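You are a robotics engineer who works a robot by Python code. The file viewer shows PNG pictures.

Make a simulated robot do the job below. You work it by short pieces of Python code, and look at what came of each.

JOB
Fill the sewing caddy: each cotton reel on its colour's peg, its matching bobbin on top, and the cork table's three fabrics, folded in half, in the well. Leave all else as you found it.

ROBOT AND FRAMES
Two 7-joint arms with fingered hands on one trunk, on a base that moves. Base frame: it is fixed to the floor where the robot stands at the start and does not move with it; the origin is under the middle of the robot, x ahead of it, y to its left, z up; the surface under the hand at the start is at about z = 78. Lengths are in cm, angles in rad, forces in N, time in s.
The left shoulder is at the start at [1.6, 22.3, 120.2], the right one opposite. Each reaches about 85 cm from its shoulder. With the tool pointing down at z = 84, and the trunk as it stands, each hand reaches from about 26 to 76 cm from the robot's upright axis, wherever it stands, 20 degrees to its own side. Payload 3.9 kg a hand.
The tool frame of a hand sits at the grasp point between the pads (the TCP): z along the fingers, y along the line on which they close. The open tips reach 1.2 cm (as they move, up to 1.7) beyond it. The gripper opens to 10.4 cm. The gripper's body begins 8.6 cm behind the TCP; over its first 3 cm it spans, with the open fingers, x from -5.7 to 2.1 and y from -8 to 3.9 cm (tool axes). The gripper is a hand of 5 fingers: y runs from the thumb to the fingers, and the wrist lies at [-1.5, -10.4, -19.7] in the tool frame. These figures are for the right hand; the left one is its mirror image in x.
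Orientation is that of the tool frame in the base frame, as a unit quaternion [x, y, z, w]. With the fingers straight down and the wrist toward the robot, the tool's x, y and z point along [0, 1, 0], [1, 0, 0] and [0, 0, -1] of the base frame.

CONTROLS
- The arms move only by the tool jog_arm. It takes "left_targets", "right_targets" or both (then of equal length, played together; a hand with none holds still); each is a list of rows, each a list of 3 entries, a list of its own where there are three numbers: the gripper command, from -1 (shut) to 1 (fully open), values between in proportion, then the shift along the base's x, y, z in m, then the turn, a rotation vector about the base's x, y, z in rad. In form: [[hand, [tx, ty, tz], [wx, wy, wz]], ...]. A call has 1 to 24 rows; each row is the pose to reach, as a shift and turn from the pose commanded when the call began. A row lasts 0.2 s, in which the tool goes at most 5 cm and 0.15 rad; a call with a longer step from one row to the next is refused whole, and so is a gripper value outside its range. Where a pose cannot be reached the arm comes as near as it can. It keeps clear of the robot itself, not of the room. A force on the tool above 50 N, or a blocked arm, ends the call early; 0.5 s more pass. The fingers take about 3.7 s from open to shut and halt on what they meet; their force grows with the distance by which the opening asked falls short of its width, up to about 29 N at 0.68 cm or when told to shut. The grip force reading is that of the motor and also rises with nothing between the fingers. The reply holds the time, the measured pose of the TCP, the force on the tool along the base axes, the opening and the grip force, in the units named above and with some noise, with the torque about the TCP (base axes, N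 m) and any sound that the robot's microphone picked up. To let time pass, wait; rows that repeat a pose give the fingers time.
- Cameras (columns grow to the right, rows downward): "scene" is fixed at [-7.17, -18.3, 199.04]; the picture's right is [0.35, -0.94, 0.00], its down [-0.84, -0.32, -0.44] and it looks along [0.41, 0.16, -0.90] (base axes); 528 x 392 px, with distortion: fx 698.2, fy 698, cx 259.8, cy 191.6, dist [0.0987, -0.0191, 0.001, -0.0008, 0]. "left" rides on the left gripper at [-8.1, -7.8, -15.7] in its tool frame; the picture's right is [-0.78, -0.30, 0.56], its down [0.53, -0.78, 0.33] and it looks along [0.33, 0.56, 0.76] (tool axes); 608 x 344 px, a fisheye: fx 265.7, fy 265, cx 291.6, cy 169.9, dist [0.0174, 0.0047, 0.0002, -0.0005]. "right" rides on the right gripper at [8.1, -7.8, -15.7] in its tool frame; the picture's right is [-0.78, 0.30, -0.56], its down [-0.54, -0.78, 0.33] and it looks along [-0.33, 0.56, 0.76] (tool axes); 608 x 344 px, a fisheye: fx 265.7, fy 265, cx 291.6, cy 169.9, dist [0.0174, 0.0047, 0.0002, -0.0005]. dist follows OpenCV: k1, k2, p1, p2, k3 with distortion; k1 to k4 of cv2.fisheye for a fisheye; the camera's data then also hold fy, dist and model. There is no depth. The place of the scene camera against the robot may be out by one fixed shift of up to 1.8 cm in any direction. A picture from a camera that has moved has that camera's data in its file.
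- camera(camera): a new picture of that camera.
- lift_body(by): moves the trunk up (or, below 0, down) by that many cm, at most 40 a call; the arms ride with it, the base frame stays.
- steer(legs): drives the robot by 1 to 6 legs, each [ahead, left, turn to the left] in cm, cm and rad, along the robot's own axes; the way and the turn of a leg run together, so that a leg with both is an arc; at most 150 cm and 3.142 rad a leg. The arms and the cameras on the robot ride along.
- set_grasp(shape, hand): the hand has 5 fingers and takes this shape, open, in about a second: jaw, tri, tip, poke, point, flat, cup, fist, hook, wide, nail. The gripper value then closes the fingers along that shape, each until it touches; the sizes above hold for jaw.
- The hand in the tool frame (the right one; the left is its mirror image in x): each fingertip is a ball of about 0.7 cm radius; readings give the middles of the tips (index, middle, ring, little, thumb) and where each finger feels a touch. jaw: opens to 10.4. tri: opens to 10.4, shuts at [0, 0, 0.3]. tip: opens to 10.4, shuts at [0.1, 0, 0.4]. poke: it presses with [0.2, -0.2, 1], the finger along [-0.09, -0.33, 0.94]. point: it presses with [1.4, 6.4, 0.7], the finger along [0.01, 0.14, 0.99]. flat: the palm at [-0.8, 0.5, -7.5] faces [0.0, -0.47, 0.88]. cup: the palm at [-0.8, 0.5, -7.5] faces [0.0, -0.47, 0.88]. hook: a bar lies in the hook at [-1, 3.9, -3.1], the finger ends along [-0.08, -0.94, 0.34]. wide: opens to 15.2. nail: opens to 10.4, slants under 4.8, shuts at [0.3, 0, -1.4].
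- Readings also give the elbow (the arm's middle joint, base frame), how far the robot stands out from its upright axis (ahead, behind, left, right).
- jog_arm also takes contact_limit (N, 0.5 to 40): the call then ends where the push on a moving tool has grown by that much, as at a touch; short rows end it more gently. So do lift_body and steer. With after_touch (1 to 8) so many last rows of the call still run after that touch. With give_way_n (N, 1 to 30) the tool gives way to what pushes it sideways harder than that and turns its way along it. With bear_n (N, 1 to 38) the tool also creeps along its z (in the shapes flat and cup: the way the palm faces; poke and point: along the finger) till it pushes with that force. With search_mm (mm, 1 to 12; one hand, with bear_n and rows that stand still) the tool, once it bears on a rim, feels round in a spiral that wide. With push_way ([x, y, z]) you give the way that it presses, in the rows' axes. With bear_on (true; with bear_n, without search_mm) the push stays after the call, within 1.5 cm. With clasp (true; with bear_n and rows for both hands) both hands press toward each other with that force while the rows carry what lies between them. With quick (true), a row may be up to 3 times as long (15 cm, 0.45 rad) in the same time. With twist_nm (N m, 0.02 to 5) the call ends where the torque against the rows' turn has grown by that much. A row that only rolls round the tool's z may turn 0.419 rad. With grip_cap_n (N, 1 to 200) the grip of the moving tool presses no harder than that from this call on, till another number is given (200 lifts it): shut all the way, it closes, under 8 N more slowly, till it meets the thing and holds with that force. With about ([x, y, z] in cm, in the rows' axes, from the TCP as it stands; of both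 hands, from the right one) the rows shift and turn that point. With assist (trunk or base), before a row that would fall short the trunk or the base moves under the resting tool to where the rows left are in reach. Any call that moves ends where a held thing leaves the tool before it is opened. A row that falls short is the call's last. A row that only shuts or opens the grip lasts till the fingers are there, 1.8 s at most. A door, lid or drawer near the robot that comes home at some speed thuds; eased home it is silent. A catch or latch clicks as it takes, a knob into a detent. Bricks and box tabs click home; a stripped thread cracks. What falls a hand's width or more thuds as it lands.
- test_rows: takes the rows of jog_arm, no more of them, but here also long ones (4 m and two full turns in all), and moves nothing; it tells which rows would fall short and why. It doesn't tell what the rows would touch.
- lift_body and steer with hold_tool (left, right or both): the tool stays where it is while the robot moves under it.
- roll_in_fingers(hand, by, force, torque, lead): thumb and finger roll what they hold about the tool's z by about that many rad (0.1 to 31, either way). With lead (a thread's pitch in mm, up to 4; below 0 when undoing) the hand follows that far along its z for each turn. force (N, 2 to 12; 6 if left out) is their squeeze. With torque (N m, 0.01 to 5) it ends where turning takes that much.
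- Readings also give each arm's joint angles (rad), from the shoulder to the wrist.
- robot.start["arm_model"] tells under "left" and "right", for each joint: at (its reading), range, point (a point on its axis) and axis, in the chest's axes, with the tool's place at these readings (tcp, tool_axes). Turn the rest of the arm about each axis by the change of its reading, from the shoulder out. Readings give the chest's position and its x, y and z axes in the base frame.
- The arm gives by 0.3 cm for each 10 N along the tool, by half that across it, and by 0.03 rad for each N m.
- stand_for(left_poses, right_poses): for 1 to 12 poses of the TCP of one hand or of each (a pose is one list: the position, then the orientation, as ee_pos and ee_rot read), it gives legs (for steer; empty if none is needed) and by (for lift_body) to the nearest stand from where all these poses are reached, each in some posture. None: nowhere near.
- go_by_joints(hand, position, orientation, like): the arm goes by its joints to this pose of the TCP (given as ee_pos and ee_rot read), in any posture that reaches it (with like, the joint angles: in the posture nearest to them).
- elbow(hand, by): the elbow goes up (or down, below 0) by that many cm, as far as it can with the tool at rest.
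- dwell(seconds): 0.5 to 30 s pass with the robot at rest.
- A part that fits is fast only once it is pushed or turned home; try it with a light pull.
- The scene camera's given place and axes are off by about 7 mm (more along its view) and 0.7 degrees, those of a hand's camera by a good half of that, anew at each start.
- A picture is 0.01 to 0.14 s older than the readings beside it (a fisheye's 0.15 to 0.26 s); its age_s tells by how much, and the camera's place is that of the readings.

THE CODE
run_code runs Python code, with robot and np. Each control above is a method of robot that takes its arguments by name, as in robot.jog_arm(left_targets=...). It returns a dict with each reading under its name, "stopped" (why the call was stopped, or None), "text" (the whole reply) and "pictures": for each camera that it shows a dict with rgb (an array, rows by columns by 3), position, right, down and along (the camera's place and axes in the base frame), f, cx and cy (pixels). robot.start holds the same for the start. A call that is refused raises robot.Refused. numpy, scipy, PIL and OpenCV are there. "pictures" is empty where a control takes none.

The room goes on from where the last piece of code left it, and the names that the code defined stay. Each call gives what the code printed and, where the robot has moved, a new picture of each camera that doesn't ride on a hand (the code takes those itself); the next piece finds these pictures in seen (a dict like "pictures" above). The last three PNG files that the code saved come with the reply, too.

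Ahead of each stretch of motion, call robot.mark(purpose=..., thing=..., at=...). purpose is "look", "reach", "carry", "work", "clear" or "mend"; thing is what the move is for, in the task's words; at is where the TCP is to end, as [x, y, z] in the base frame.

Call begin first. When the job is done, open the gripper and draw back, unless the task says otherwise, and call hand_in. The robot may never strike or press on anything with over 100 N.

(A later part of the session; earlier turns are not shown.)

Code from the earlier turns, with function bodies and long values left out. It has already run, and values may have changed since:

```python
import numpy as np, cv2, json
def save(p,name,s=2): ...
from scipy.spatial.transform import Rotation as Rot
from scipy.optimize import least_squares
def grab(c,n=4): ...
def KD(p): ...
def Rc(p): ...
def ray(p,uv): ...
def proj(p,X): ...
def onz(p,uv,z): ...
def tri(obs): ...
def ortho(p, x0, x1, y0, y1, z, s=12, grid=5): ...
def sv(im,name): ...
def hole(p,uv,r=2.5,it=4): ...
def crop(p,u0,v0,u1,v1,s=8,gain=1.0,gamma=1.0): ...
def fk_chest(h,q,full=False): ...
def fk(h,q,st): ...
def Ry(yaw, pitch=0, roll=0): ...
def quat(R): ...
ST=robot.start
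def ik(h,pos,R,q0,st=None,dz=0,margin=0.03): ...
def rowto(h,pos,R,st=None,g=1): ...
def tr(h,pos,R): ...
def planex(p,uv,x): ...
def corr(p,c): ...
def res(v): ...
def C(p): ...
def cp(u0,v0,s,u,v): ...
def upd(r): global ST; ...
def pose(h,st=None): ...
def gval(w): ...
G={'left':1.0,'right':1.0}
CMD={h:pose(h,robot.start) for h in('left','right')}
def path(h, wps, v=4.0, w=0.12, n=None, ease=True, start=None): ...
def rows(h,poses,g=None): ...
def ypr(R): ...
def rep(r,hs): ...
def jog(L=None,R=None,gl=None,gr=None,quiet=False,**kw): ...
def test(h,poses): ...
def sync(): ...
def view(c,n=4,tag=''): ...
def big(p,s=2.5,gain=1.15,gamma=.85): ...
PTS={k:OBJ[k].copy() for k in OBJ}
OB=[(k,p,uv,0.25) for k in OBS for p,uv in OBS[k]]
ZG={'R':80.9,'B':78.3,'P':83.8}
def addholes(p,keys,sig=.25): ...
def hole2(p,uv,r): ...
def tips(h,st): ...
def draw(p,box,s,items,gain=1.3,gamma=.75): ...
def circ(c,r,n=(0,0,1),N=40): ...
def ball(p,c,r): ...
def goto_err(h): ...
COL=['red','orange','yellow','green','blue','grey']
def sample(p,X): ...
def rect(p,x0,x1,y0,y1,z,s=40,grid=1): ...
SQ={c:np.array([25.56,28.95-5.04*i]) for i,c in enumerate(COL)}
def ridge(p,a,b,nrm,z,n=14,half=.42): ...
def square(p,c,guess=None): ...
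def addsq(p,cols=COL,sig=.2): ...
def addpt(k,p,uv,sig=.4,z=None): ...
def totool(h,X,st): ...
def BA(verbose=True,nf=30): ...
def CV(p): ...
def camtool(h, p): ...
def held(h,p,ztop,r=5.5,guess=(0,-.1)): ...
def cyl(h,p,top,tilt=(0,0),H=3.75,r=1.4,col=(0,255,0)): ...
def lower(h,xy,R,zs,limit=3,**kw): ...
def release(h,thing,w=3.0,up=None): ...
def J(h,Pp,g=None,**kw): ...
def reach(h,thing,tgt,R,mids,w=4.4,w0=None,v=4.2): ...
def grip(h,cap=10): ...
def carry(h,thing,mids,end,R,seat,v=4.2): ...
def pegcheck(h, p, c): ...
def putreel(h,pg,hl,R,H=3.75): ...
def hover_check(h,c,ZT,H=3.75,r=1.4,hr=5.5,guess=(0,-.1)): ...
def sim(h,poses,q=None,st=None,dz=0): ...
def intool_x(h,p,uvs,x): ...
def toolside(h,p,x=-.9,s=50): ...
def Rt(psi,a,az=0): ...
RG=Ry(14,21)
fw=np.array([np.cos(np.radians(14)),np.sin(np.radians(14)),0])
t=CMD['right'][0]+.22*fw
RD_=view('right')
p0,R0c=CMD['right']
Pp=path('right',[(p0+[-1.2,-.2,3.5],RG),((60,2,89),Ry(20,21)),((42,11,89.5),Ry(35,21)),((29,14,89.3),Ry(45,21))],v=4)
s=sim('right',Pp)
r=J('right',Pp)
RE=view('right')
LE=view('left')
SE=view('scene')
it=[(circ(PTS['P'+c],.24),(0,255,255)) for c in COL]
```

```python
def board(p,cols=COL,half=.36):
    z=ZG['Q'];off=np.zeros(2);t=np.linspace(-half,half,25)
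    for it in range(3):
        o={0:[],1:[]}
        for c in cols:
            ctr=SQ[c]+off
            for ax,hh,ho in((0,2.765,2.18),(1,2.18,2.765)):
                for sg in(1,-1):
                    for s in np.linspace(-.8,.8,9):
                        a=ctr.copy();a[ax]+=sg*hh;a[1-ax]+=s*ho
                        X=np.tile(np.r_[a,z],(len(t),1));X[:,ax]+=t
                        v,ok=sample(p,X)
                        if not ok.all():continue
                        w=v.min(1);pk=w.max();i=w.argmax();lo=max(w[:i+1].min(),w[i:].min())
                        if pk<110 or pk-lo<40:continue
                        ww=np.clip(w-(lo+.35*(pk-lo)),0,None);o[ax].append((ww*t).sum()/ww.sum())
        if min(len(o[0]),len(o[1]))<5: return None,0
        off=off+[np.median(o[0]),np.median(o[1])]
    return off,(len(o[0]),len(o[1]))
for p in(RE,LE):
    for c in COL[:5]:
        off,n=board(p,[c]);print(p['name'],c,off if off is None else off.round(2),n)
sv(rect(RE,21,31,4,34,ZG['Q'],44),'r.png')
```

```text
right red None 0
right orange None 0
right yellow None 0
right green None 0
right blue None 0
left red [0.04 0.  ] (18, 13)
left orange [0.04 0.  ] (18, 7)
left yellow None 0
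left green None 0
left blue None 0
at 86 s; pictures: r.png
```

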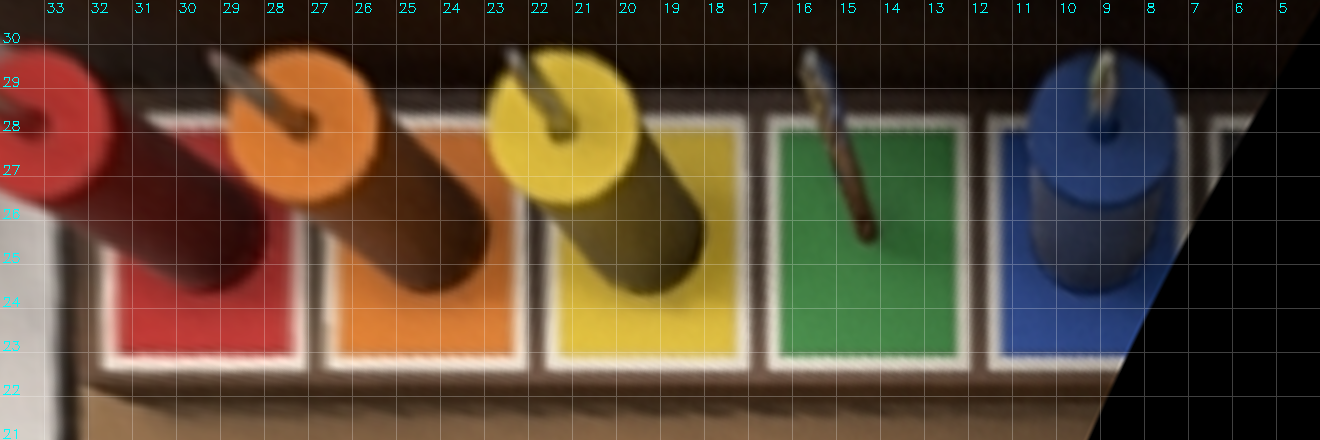

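```python
def board(p,cols=COL,half=.36,off0=(0,0)):
    z=ZG['Q'];off=np.array(off0,float);t=np.linspace(-half,half,25)
    for it in range(3):
        o={0:[],1:[]}
        for c in cols:
            ctr=SQ[c]+off
            for ax,hh,ho in((0,2.765,2.18),(1,2.18,2.765)):
                for sg in(1,-1):
                    for s in np.linspace(-.8,.8,9):
                        a=ctr.copy();a[ax]+=sg*hh;a[1-ax]+=s*ho
                        X=np.tile(np.r_[a,z],(len(t),1));X[:,ax]+=t
                        v,ok=sample(p,X)
                        if not ok.all():continue
                        w=v.min(1);pk=w.max();i=w.argmax();lo=max(w[:i+1].min(),w[i:].min())
                        if pk<90 or pk-lo<30:continue
                        ww=np.clip(w-(lo+.35*(pk-lo)),0,None);o[ax].append((ww*t).sum()/ww.sum())
        if min(len(o[0]),len(o[1]))<5: return None,0
        off=off+[np.median(o[0]),np.median(o[1])]
    return off,(len(o[0]),len(o[1]))
def addboard(p,cols,off0=(0,0),sig=.25):
    for c in cols:
        off,n=board(p,[c],off0=off0);print(p['name'],c,off if off is None else off.round(2),n,end='; ')
        if off is not None: OB.append(('Q'+c,p,proj(C(p),np.r_[SQ[c]+off,ZG['Q']])[0],sig))
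    print()
addboard(RE,COL[:5],(.15,.35));addboard(LE,COL[:5])
addpt('fgreen',RE,cp(175,175,10,238,965),.35);addpt('Pgreen',RE,cp(175,175,10,497,742),.5);addpt('Pyellow',RE,cp(175,175,10,238,184),.5)
addpt('Pgreen',LE,cp(330,0,14,829,433),.4);addpt('Pblue',LE,cp(330,0,14,735,125),.4)
BA()
```

```text
right red [0.27 0.36] (13, 10); right orange [0.24 0.34] (14, 12); right yellow [0.22 0.3 ] (14, 14); right green [0.2  0.27] (17, 18); right blue [0.19 0.23] (7, 9); 
left red [0.04 0.  ] (18, 13); left orange [0.04 0.05] (18, 8); left yellow [0.04 0.07] (18, 8); left green None 0; left blue [0.1  0.08] (9, 7); 
rms 0.21 bad []
{'scene': [-1.044, 0.11, 1.41, -0.001, -0.006, 0.003], 'left': [-0.088, 0.109, -0.315, -0.0, 0.001, -0.002], 'right': [-0.192, 0.016, -0.33, -0.002, 0.004, 0.01]} {'R': 81.5, 'B': 78.86, 'P': 84.81, 'Q': 79.39} sd [0.1   0.09  0.116 0.001 0.002 0.001 0.127 0.096 0.107 0.002 0.002 0.002
 0.153 0.155 0.154 0.155]
{'Bblue': [48.98, -14.79, 78.85], 'Bgreen': [31.03, -3.02, 78.87], 'Bgrey': [22.71, -10.74, 78.87], 'Borange': [35.43, -8.74, 78.86], 'Bred': [49.83, -10.09, 78.86], 'Byellow': [68.74, -11.63, 78.86], 'Pblue': [25.44, 9.13, 84.81], 'Pgreen': [25.43, 14.13, 84.81], 'Pgrey': [25.45, 4.13, 84.81], 'Porange': [25.41, 24.12, 84.81], 'Pred': [25.4, 29.12, 84.81], 'Pyellow': [25.42, 19.13, 84.81], 'Rblue': [37.78, -3.1, 81.5], 'Rgreen': [73.2, -2.88, 81.5], 'Rgrey': [26.12, -3.5, 81.49], 'Rorange': [53.17, -3.13, 81.5], 'Rred': [59.97, -4.44, 81.5], 'Ryellow': [43.62, -5.73, 81.5], 'hred': [34.86, 24.31, 90.36]}
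dv [[0.01, 0.02, 0.04], [0.01, -0.02, 0.03], [0.09, 0.0, 0.13], [-0.06, -0.0, -0.12], [0.01, 0.02, -0.02], [-0.03, 0.0, -0.0], [-0.01, -0.02, -0.02], [-0.02, -0.01, -0.04], [0.02, -0.02, 0.01], [-0.02, 0.05, -0.01], [-0.01, -0.02, -0.02]]
at 86 s; pictures: none, as the robot has not moved
```

```python
def fitcyl(obs,x0,H=3.75,rad=1.4):
    # obs: (view, kind, uv); kind: hole, top, bot
    def ax(x): a=np.array([x[3],x[4],-1.]);return a/np.linalg.norm(a)
    def f(x):
        o=[]
        for q,k,uv in obs:
            if k=='hole': o+=list((proj(q,x[:3])[0]-uv)*2)
            else:
                c=x[:3]+(x[5]*ax(x) if k=='bot' else 0); e=proj(q,circ(c,x[6],ax(x),721)); i=np.linalg.norm(e-uv,axis=1).argmin()
                tg=e[(i+1)%720]-e[(i-1)%720];nn=np.array([tg[1],-tg[0]]);nn/=np.linalg.norm(nn)
                if nn@(e[i]-e.mean(0))<0: nn=-nn
                o.append(nn@(uv-e[i]))
        return np.r_[o,(x[5]-H)/.1,(x[6]-rad)/.05]
    r=least_squares(f,np.r_[x0,0,0,H,rad],diff_step=1e-4);return r.x,ax(r.x),r.fun
qr=CV(RE);ql=CV(LE)
obs=[(qr,'hole',hole2(RE,cp(175,175,10,1213,306),5)),(ql,'hole',np.array(cp(330,0,14,249,66)))]
obs+=[(qr,'bot',np.array(cp(175,175,10,*a))) for a in [(795,410),(780,465),(790,525),(825,590),(875,635),(925,657)]]
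obs+=[(qr,'top',np.array(cp(175,175,10,*a))) for a in [(1045,265),(1075,170),(1160,122),(1260,155),(1340,245),(1375,350),(1340,455),(1240,497),(1140,445),(1070,345)]]
obs+=[(ql,'bot',np.array(cp(330,0,14,*a))) for a in [(232,470),(275,510),(350,524),(440,508),(505,462),(538,400)]]
x,a,e=fitcyl(obs,pose('right')[0]+[0,0,1]);print(x.round(2),a.round(3),np.degrees(np.arccos(-a[2])),e.round(1))
pos,Rm=pose('right');topT=Rm.T@(x[:3]-pos);axT=Rm.T@a;print('tool',topT.round(2),axT.round(3))
it=[(circ(x[:3],x[6],a),(0,255,255)),(circ(x[:3]+x[5]*a,x[6],a),(0,255,255))]
sv(np.hstack([draw(RE,(240,175,325,250),9,it),draw(LE,(320,0,405,75),9,it)]),'a.png')
```

```text
[28.41 14.06 90.49  0.14  0.1   3.78  1.4 ] [ 0.142  0.098 -0.985] 9.926454320175763 [ 0.3 -0.2  0.  -0.1 -0.5  0.   0.1  0.2  0.1 -0.1  0.1 -0.5  0.4  0.6
  0.3  0.2 -0.5  0.4  0.1 -0.3 -0.3 -0.4  0.1  0.5  0.1 -0.   0.3  0.1]
tool [ 0.58  0.11 -1.27] [-0.033 -0.189  0.981]
at 86 s; pictures: a.png
```

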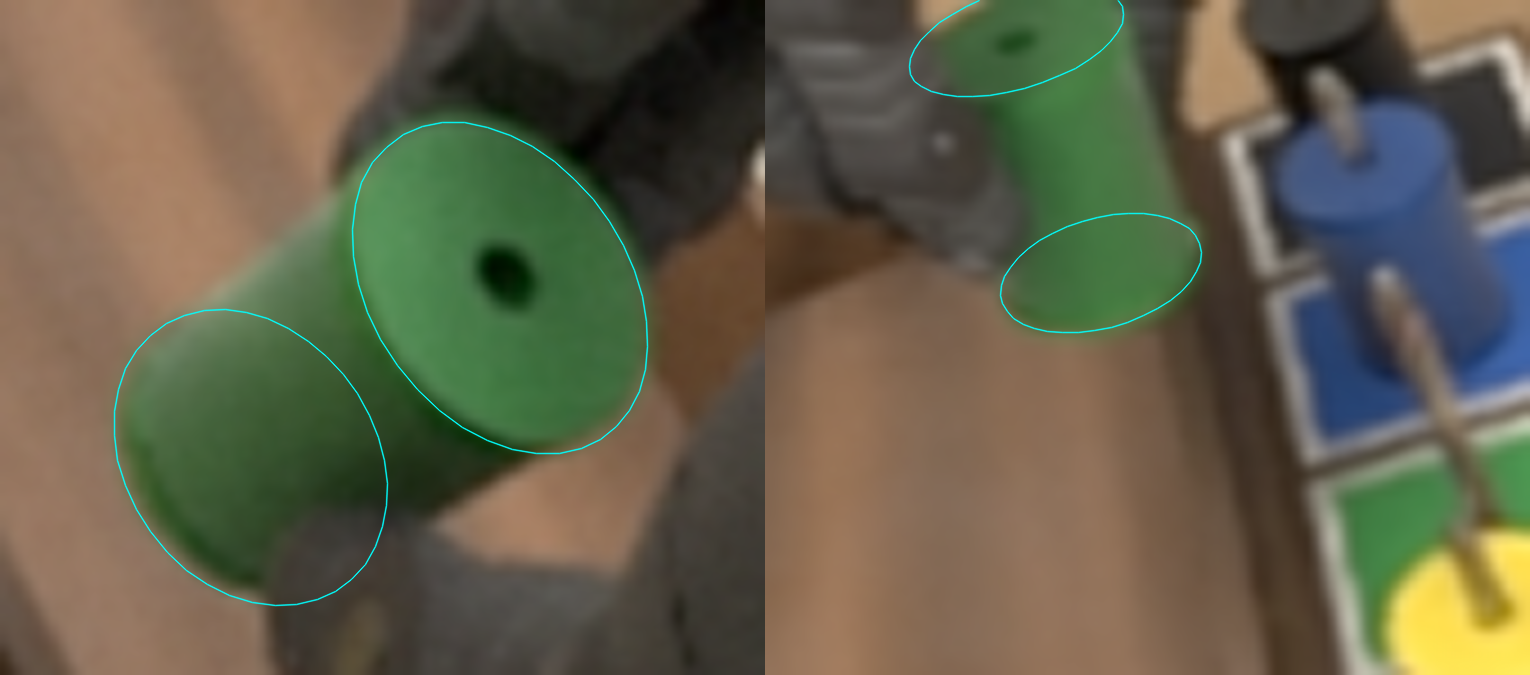

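```python
def upright(Rm,axT):
    a=Rm@axT; v=np.cross(a,[0,0,-1.]); return Rot.from_rotvec(v/np.linalg.norm(v)*np.arcsin(np.linalg.norm(v))).as_matrix()@Rm
Rn=upright(Rm,axT);botT=topT+3.77*axT;print(ypr(Rn))
tg=PTS['Pgreen']+[0,0,.9]-Rn@botT
b=goto_err('right');print(tg,b)
Pp=path('right',[(tg+b,Rn)],v=2,w=.08)
print(test('right',Pp),sim('right',Pp)[-1][0])
r=J('right',Pp);print(r['right_fingertips'])
RF=view('right');LF=view('left')
pos,Rm=pose('right');c=pos+Rm@topT;a=Rm@axT
it=[(circ(c,1.4,a),(0,255,255)),(circ(c+3.77*a,1.4,a),(0,255,255)),(np.array([PTS['Pgreen'],np.r_[PTS['Pgreen'][:2],ZG['Q']]]),(255,0,255))]
sv(draw(RF,(195,165,325,280),10,it),'r.png');sv(draw(LF,(335,0,425,75),14,it),'l.png')
```

```text
[44.7 10.9  1.9]
[25.91374811 13.84267459 88.19272605] [-0.07  0.1   0.04]
every row is in reach [ 15.91633693 -23.86018997  90.84365334]
right pos [25.91, 13.82, 88.23] ypr [44.7 10.9  2.1] F [0.0, -0.5, -0.3] open 1.89 gf 6.3 elb [15.9, -24.2, 90.7] q [0.456, 0.115, -1.265, 2.183, 0.021, -1.464, 0.646]
  t 87.7 stopped: None {'right_touch': [[0.76, 1.46, 0.28], [-0.4, 1.12, 0.24], None, None, [0.06, -1.31, 0.43]], "right joints allow a turn about the tool's z of": [0.698, -4.189]} chest [-2.43, 0.27, 120.24]
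[[0.82, 1.75, 0.37], [-0.73, 1.38, 0.38], [-2.5, -0.43, -6.63], [-3.71, -0.42, -7.02], [-0.02, -1.92, 0.31]]
at 88 s; pictures: scene, r.png, l.png
```

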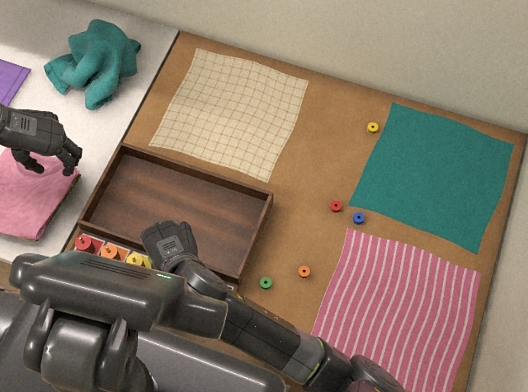

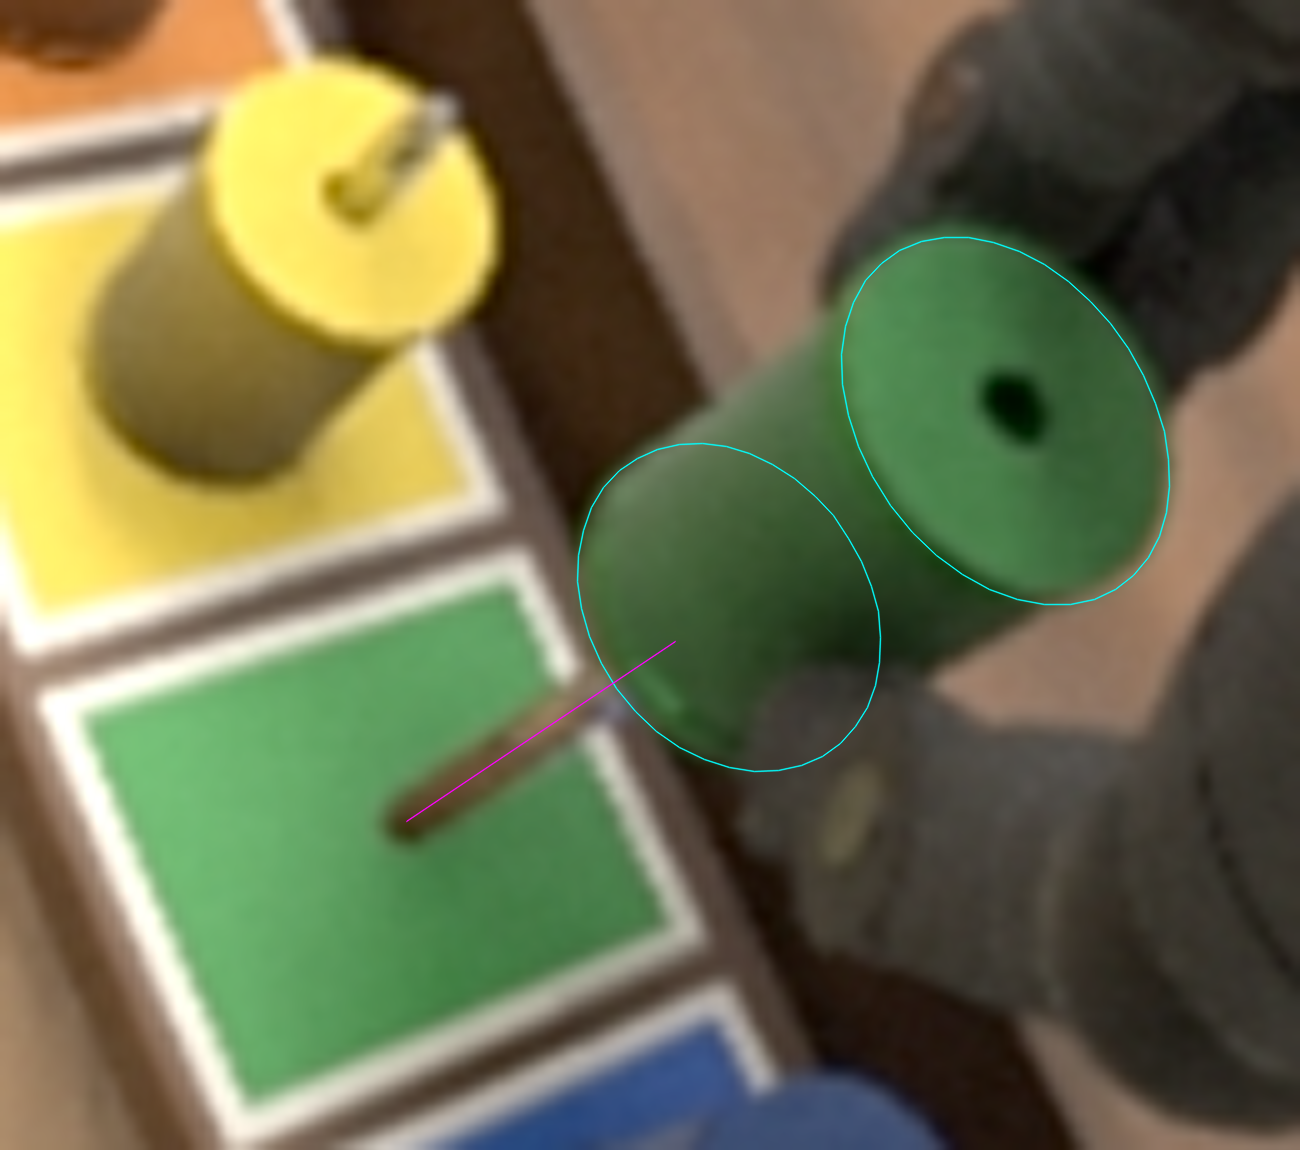

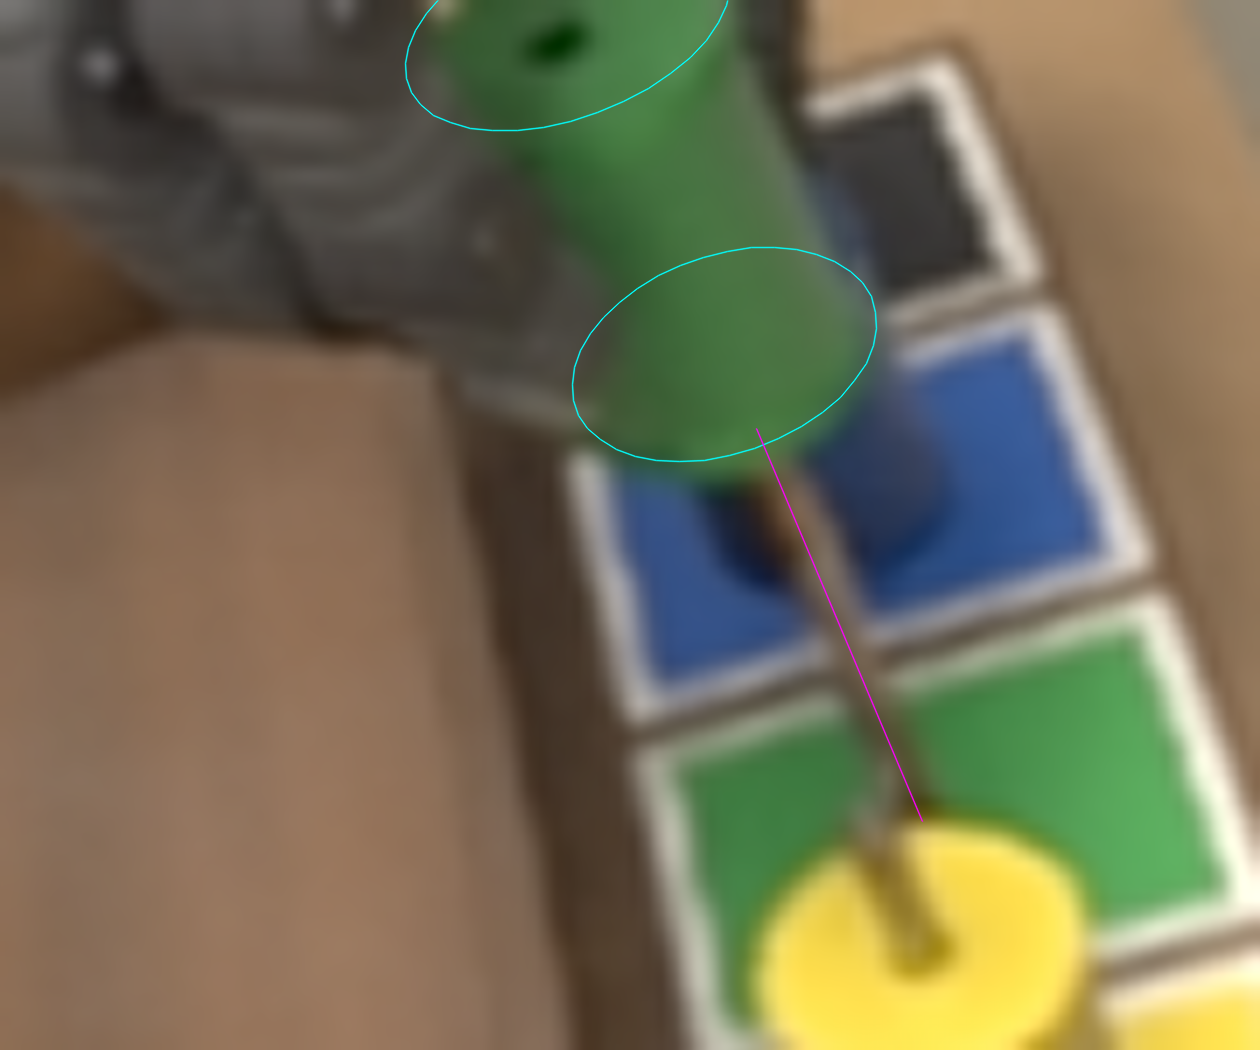

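```python
xy=(PTS['Pgreen']-Rn@botT)[:2]+[0,-.06]
r=lower('right',xy,Rn,[87.8,87.4,87.0,86.4,85.6,84.6,83.6,83.0,82.6],limit=2.5)
RF=view('right');LF=view('left')
sv(draw(RF,(195,145,345,280),6,[]),'r.png');sv(draw(LF,(325,0,435,95),9,[]),'l.png')
```

```text
right pos [25.88, 13.8, 82.65] ypr [44.7 10.8  2. ] F [-0.3, -0.5, 0.8] open 1.89 gf 6.7 elb [13.7, -26.1, 89.9] q [0.386, 0.176, -1.306, 2.075, -0.052, -1.279, 0.667]
  t 90.5 stopped: None {'right_touch': [[0.72, 1.44, 0.28], [-0.36, 1.05, 0.26], None, None, [0.09, -1.26, 0.48]], "right joints allow a turn about the tool's z of": [0.698, -4.189]} chest [-2.45, 0.26, 120.24]
at 91 s; pictures: scene, r.png, l.png
```

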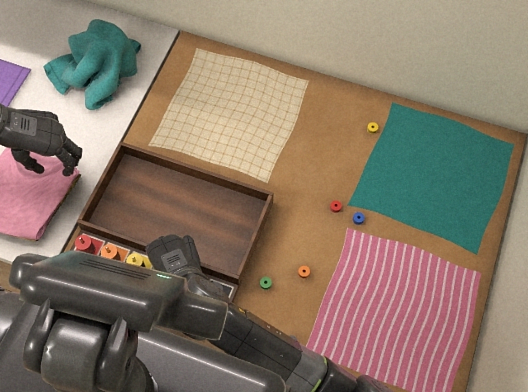

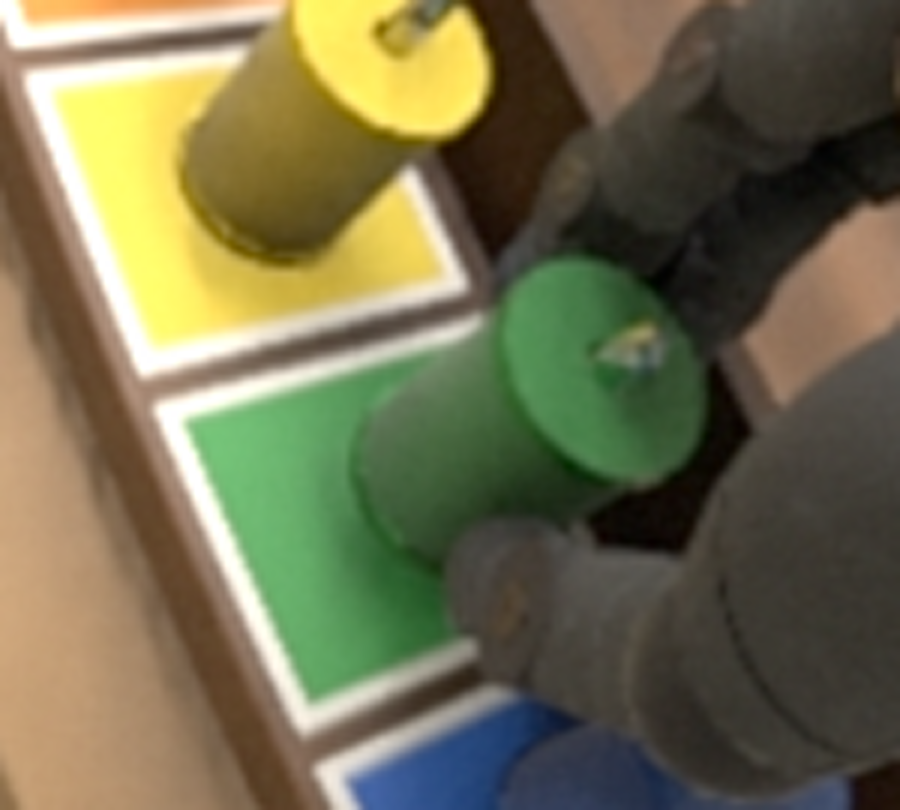

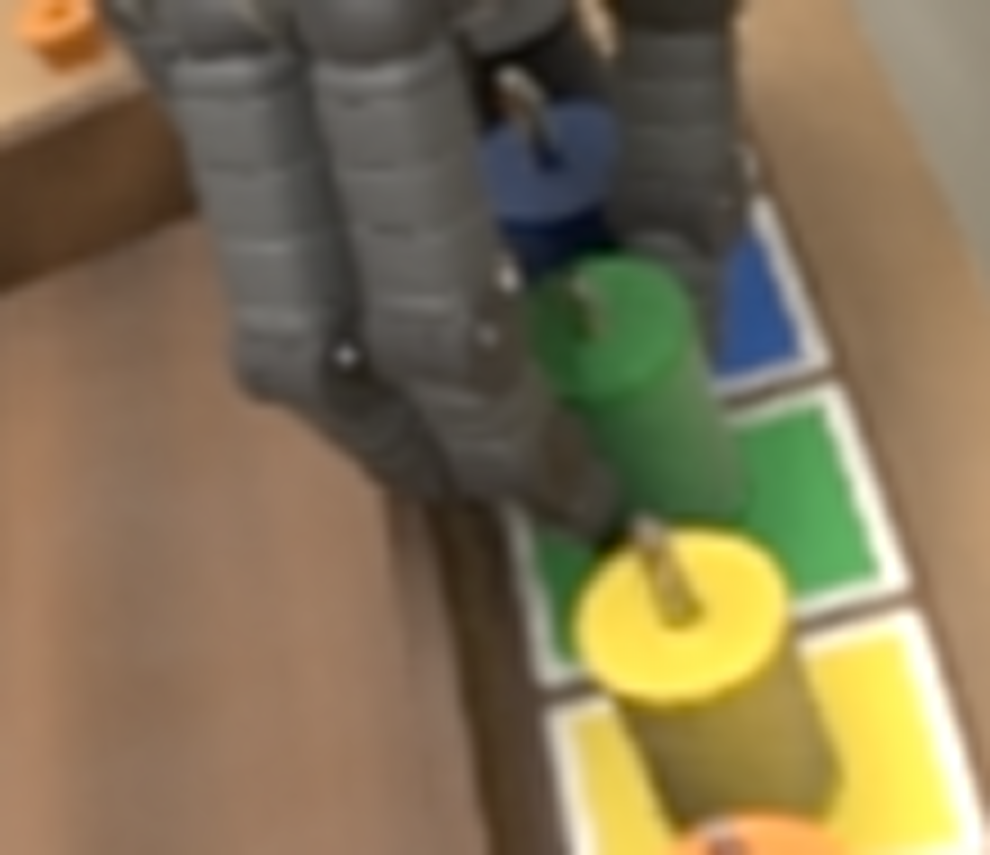

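```python
robot.mark(purpose='clear',thing='green cotton reel',at=[26,14,87])
p0,R0c=CMD['right']
r=J('right',[(p0+[-.1,0,.15],R0c)],gval(3.1))
p0,R0c=CMD['right']
yb=PTS['Byellow'];RY=Ry(9)
robot.mark(purpose='reach',thing='yellow bobbin',at=[yb[0].round(1),yb[1].round(1),78.9])
Pp=[(p0+[0,0,1.8],R0c)]+path('right',[(p0+[.3,0,4.3],R0c),(p0+[6,-1,6],Ry(41,9)),((56,-6,87.5),Ry(17,2)),(yb+[0,0,3.2],RY)],v=4.2,start=(p0+[0,0,1.8],R0c))
s=sim('right',Pp);print(test('right',Pp+[(yb+[0,0,-.2],RY)]),[a[0].round(0).tolist() for a in s])
if min(a[0][1] for a in s)>-31.5:
    r=J('right',Pp,np.interp(np.arange(len(Pp)),[2,6],[G['right'],gval(3.4)]));print(r['right_fingertips'])
    RH=view('right');addholes(RH,['Byellow']);LH=view('left')
    sv(draw(RH,(200,130,400,320),5,[(circ(yb,1.02),(0,255,255)),(circ(yb-[0,0,1.1],1.02),(0,255,255))]),'r.png');sv(draw(LH,(350,0,480,200),5,[]),'l.png')
```

```text
right pos [25.77, 13.75, 82.76] ypr [44.7 10.8  2. ] F [0.2, -0.5, 0.0] open 2.2 gf 0.2 elb [13.7, -26.1, 89.9] q [0.384, 0.176, -1.306, 2.082, -0.054, -1.285, 0.667]
  t 91.2 stopped: None {"right joints allow a turn about the tool's z of": [0.698, -4.189]} chest [-2.43, 0.26, 120.24]
every row is in reach [[14.0, -25.0, 90.0], [15.0, -24.0, 90.0], [17.0, -23.0, 91.0], [19.0, -23.0, 92.0], [20.0, -24.0, 93.0], [20.0, -25.0, 94.0], [21.0, -27.0, 94.0], [22.0, -28.0, 95.0], [22.0, -29.0, 96.0], [23.0, -30.0, 96.0], [24.0, -30.0, 97.0], [25.0, -30.0, 98.0], [26.0, -29.0, 100.0], [27.0, -28.0, 101.0], [29.0, -26.0, 103.0], [30.0, -24.0, 104.0]]
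right pos [68.9, -11.81, 82.09] ypr [ 9.  -0.  -0.2] F [-0.1, -0.4, -0.1] open 3.5 gf 0.0 elb [29.9, -24.4, 103.7] q [1.019, 0.103, -0.698, 0.719, 0.476, -0.932, 0.243]
  t 95.2 stopped: None {"right joints allow a turn about the tool's z of": [0.698, -0.524]} chest [-2.25, 0.22, 120.25]
[[0.94, 2.36, 0.43], [-0.78, 2.43, 0.4], [-2.5, -0.68, -5.64], [-3.54, -0.75, -6.15], [-0.02, -2.56, 0.29]]
Byellow [267.  223.1] [266.6 225.1];
at 95 s; pictures: scene, r.png, l.png
```

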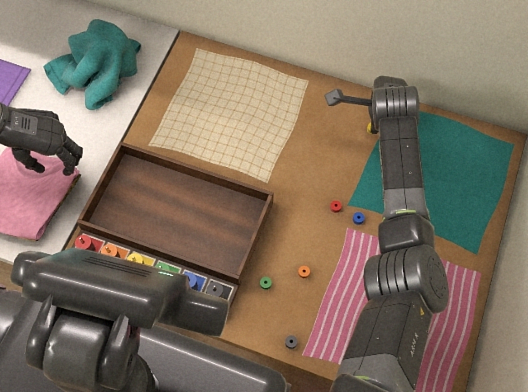

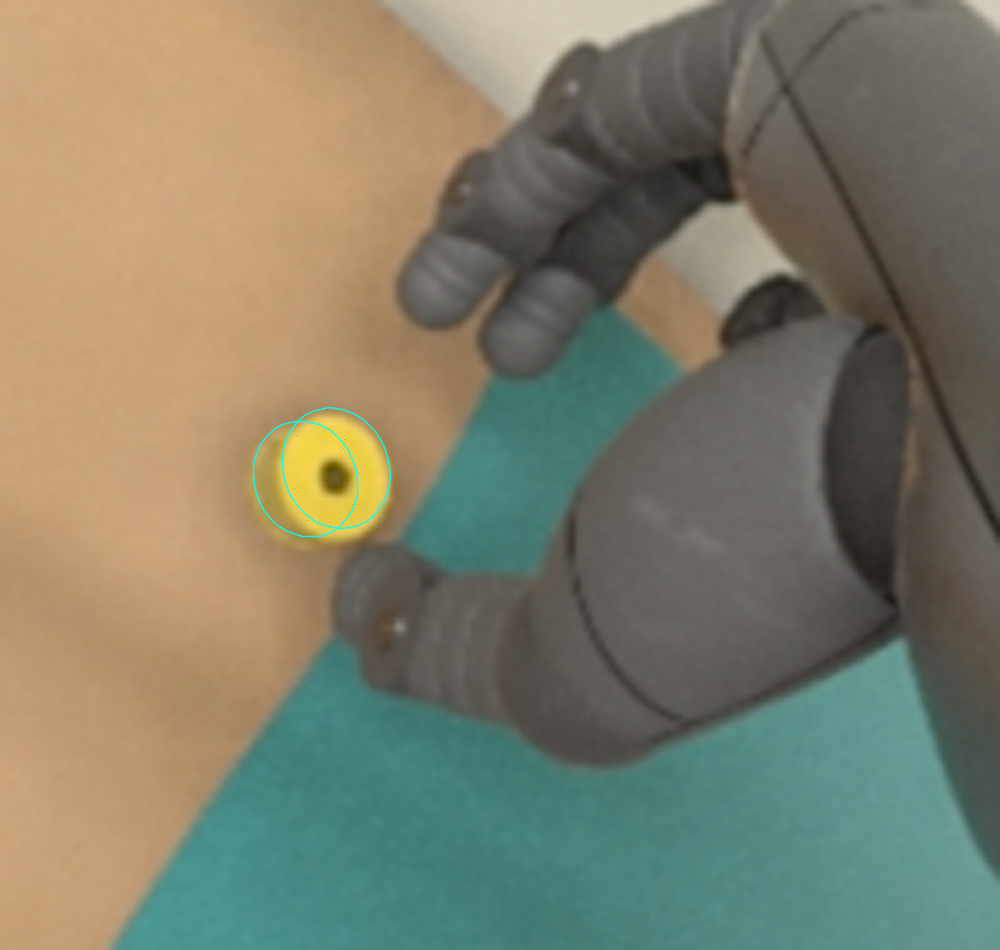

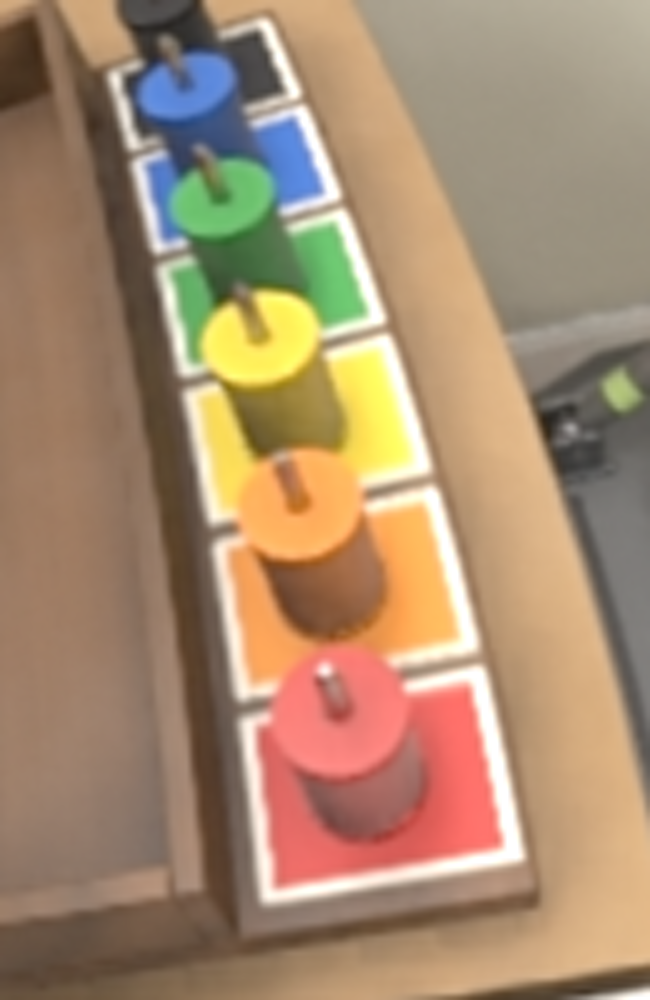

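```python
yb=onz(C(RH),[OB[-1][2]],ZG['B'])[0];print(yb)
b=goto_err('right');print(b)
xy=yb[:2]+b[:2]+(RY@[-.05,.05,0])[:2]
Pp=[(np.r_[xy,z],RY) for z in(80.8,79.9,79.5,79.2,79.0,78.8,78.6,78.4)]
r=J('right',Pp,contact_limit=1.5)
print(r.get('right_touch'))
RH=view('right')
sv(draw(RH,(240,160,380,290),7,[(circ(yb,1.02),(0,255,255)),(circ(yb-[0,0,1.1],1.02),(0,255,255))]),'r.png')
```

```text
[ 68.57207735 -11.68841887  78.86192   ]
[-0.15890815  0.18253379 -0.02718134]
right pos [68.61, -11.67, 79.14] ypr [ 9.  -0.  -0.2] F [0.0, -0.4, 1.1] open 3.53 gf 0.1 elb [29.69, -23.5, 103.2] q [1.0, 0.075, -0.7, 0.635, 0.468, -0.848, 0.229]
  t 97.4 stopped: stopped in row 6 (right hand): the force on the tool changed by as much as was asked; the commanded pose now lies on the row's line, as far along as the tool got {'right_touch': [None, None, None, None, [0.42, -2.84, 1.23]], "right joints allow a turn about the tool's z of": [0.698, -0.349], 'stopped in row 6 (right hand)': "the force on the tool changed by as much as was asked; the commanded pose now lies on the row's line, as far along as the tool got"} chest [-2.26, 0.21, 120.25]
[None, None, None, None, [0.42, -2.84, 1.23]]
at 97 s; pictures: scene, r.png
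```

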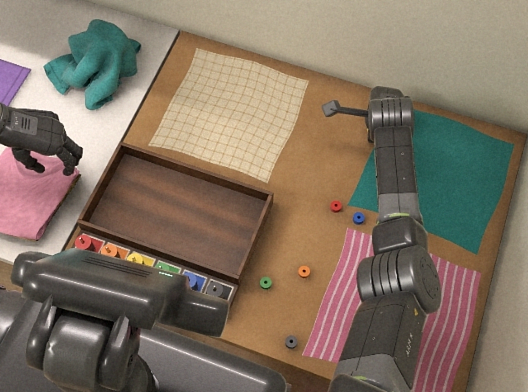

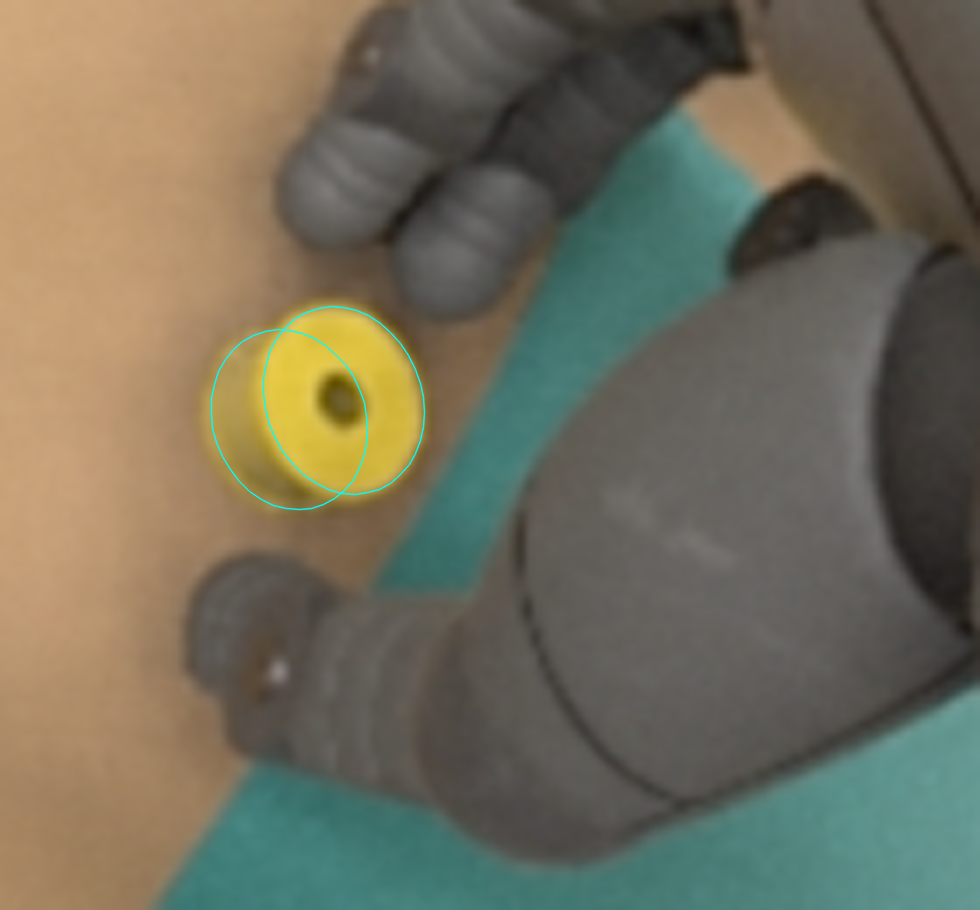

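```python
CMD['right']=(np.r_[xy,79.12],RY)
r=J('right',[(np.r_[xy,79.17],RY)]*2,[gval(2.6),-1],grip_cap_n=8)
print(r['right_fingertips'])
RI=view('right')
sv(draw(RI,(240,160,380,290),7,[(circ(yb,1.02),(0,255,255)),(circ(yb-[0,0,1.1],1.02),(0,255,255))]),'r.png')
```

```text
right pos [68.47, -11.63, 79.21] ypr [ 9.  -0.  -0.2] F [0.0, -0.4, 0.9] open 0.25 gf 5.3 elb [29.5, -23.7, 103.0] q [0.993, 0.082, -0.702, 0.656, 0.463, -0.859, 0.236]
  t 101.3 stopped: None {'right_touch': [[0.9, 0.97, 0.36], None, None, None, [0.13, -0.6, 0.34]], "right joints allow a turn about the tool's z of": [0.698, -0.349]} chest [-2.26, 0.21, 120.25]
[[0.91, 1.44, 0.48], [-0.94, -0.17, 0.33], [-2.48, -0.5, -6.38], [-3.69, -0.63, -6.92], [-0.04, -1.17, 0.21]]
at 101 s; pictures: scene, r.png
```

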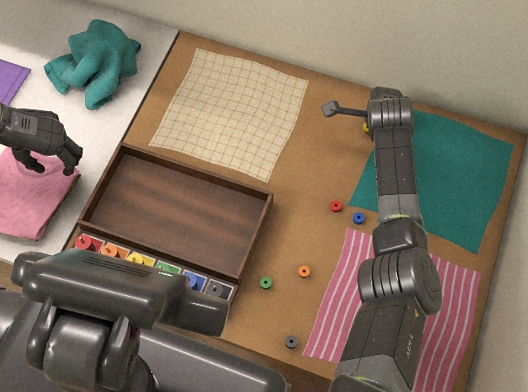

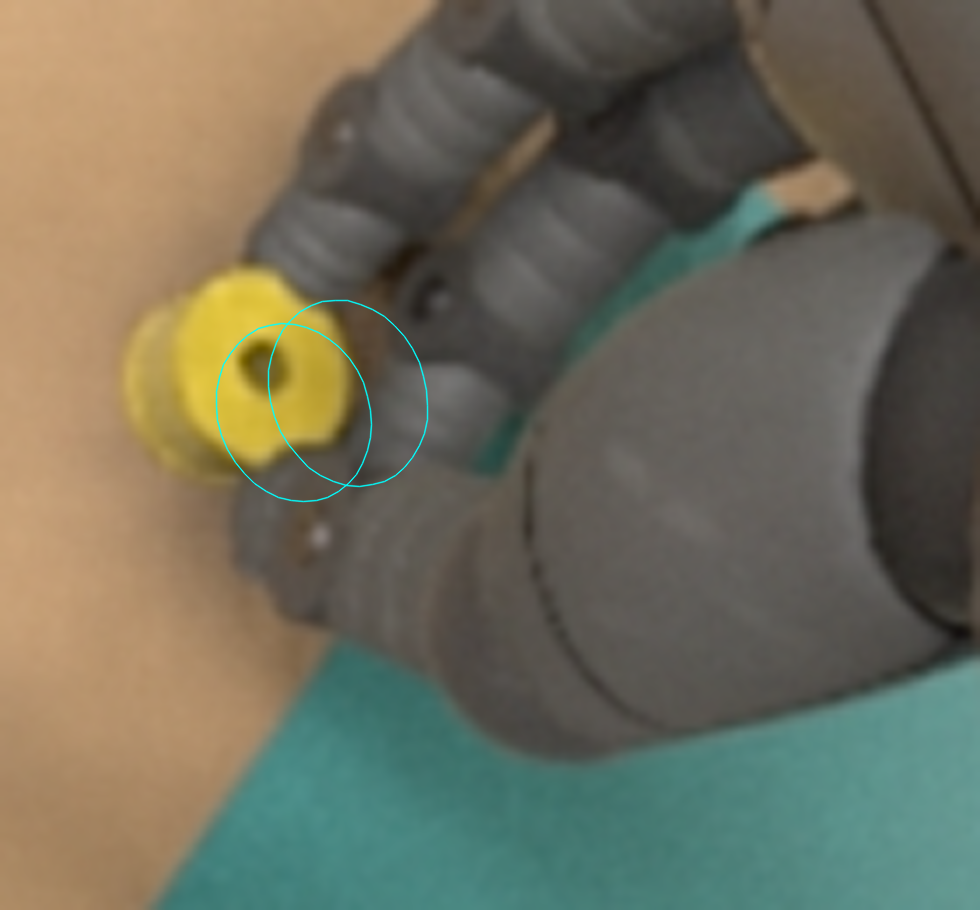

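```python
robot.mark(purpose='mend',thing='yellow bobbin',at=[68.5,-10.7,79.2])
p0,R0c=CMD['right']
r=J('right',[(p0,R0c)],gval(3.2),quiet=True)
r=J('right',[(p0+[0,.1,.9],R0c),(p0+[-.1,.7,2.3],R0c)],gval(3.2),quiet=True)
r=upd(robot.set_grasp(shape='tip',hand='right'));G['right']=1;print(r['right_fingertips'],r['right_ee_pos'])
RJ=view('right')
uv=hole2(RJ,proj(C(RJ),yb+RY@[1,0,0])[0],5);yb2=onz(C(RJ),[uv],ZG['B'])[0];print(yb2)
sv(draw(RJ,(200,130,400,320),5,[(circ(yb2,1.02),(0,255,255)),(circ(yb2-[0,0,1.15],1.02),(0,255,255))]),'r.png')
```

```text
[[-0.01, 5.8, 0.21], [-0.88, -0.47, -4.31], [-2.5, -0.66, -5.65], [-3.71, -0.95, -6.17], [0.05, -5.89, 0.2]] [68.4, -10.95, 81.53]
[ 68.1348442  -10.61550641  78.86192   ]
at 105 s; pictures: scene, r.png
```

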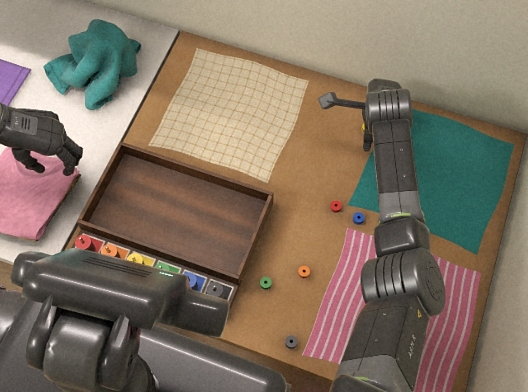

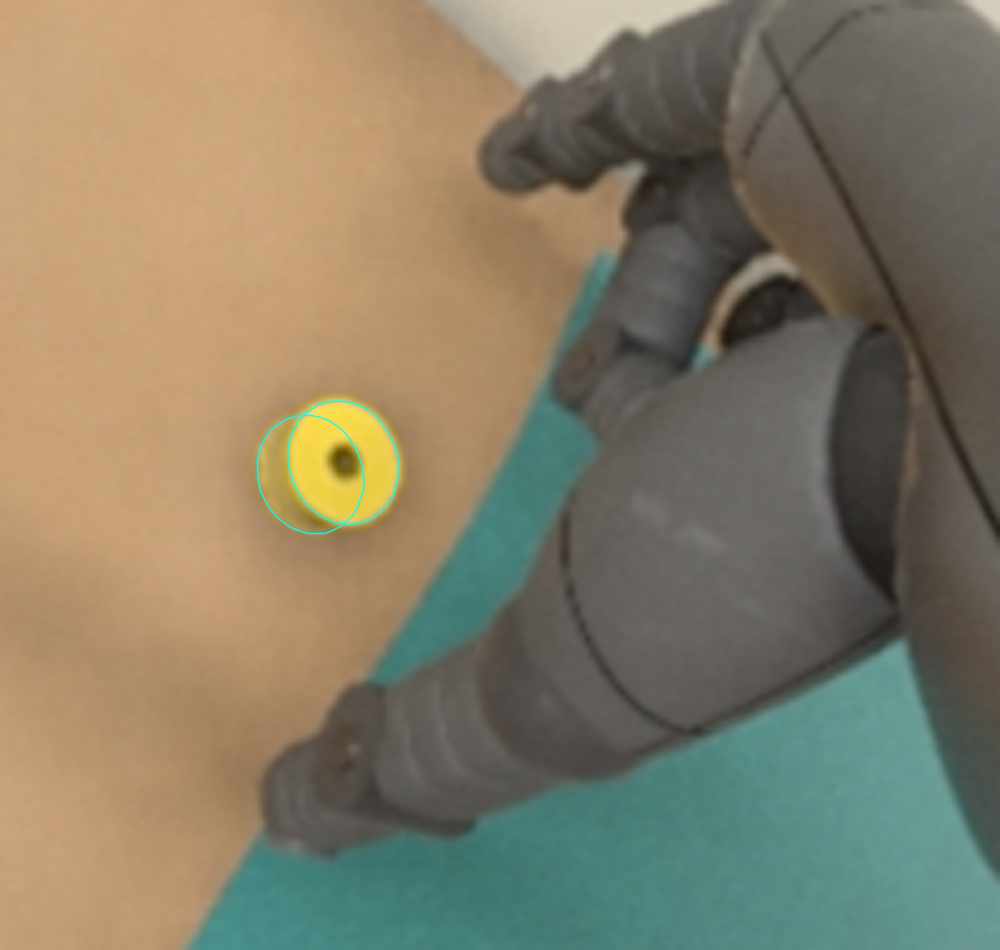

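```python
robot.mark(purpose='reach',thing='yellow bobbin',at=[68.2,-10.7,79.2])
b=goto_err('right');print(b)
xy=(yb2-RY@[.08,-.1,0]+b)[:2]
p0=CMD['right'][0];n=12
Pp=[(np.r_[p0[:2]+(xy-p0[:2])*min(1,(i+1)/5),p0[2]+(79.18+b[2]-p0[2])*(i+1)/n],RY) for i in range(n)]
r=J('right',Pp,gval(3.2));print(r['right_fingertips'],r.get('right_touch'))
RK=view('right')
uv=hole2(RK,proj(C(RK),yb2)[0],5);yb3=onz(C(RK),[uv],ZG['B'])[0];print(yb3,totool('right',yb3,ST))
sv(draw(RK,(240,160,380,290),7,[(circ(yb3,1.02),(0,255,255))]),'r.png')
```

```text
[-0.02962466  0.10255222 -0.06      ]
right pos [68.19, -10.71, 79.16] ypr [ 9.  -0.  -0.2] F [-0.5, -0.1, 0.0] open 3.29 gf 0.1 elb [29.4, -23.3, 102.8] q [0.986, 0.07, -0.702, 0.67, 0.44, -0.867, 0.26]
  t 107.8 stopped: None {"right joints allow a turn about the tool's z of": [0.698, -0.349]} chest [-2.25, 0.22, 120.25]
[[-0.04, 2.24, 0.38], [-0.81, -0.39, -4.7], [-2.46, -0.72, -5.5], [-3.61, -0.76, -6.16], [-0.02, -2.38, 0.28]] None
[ 68.13898032 -10.70424735  78.86192   ] [ 0.01451165 -0.04942327  0.29805123]
at 108 s; pictures: scene, r.png
```

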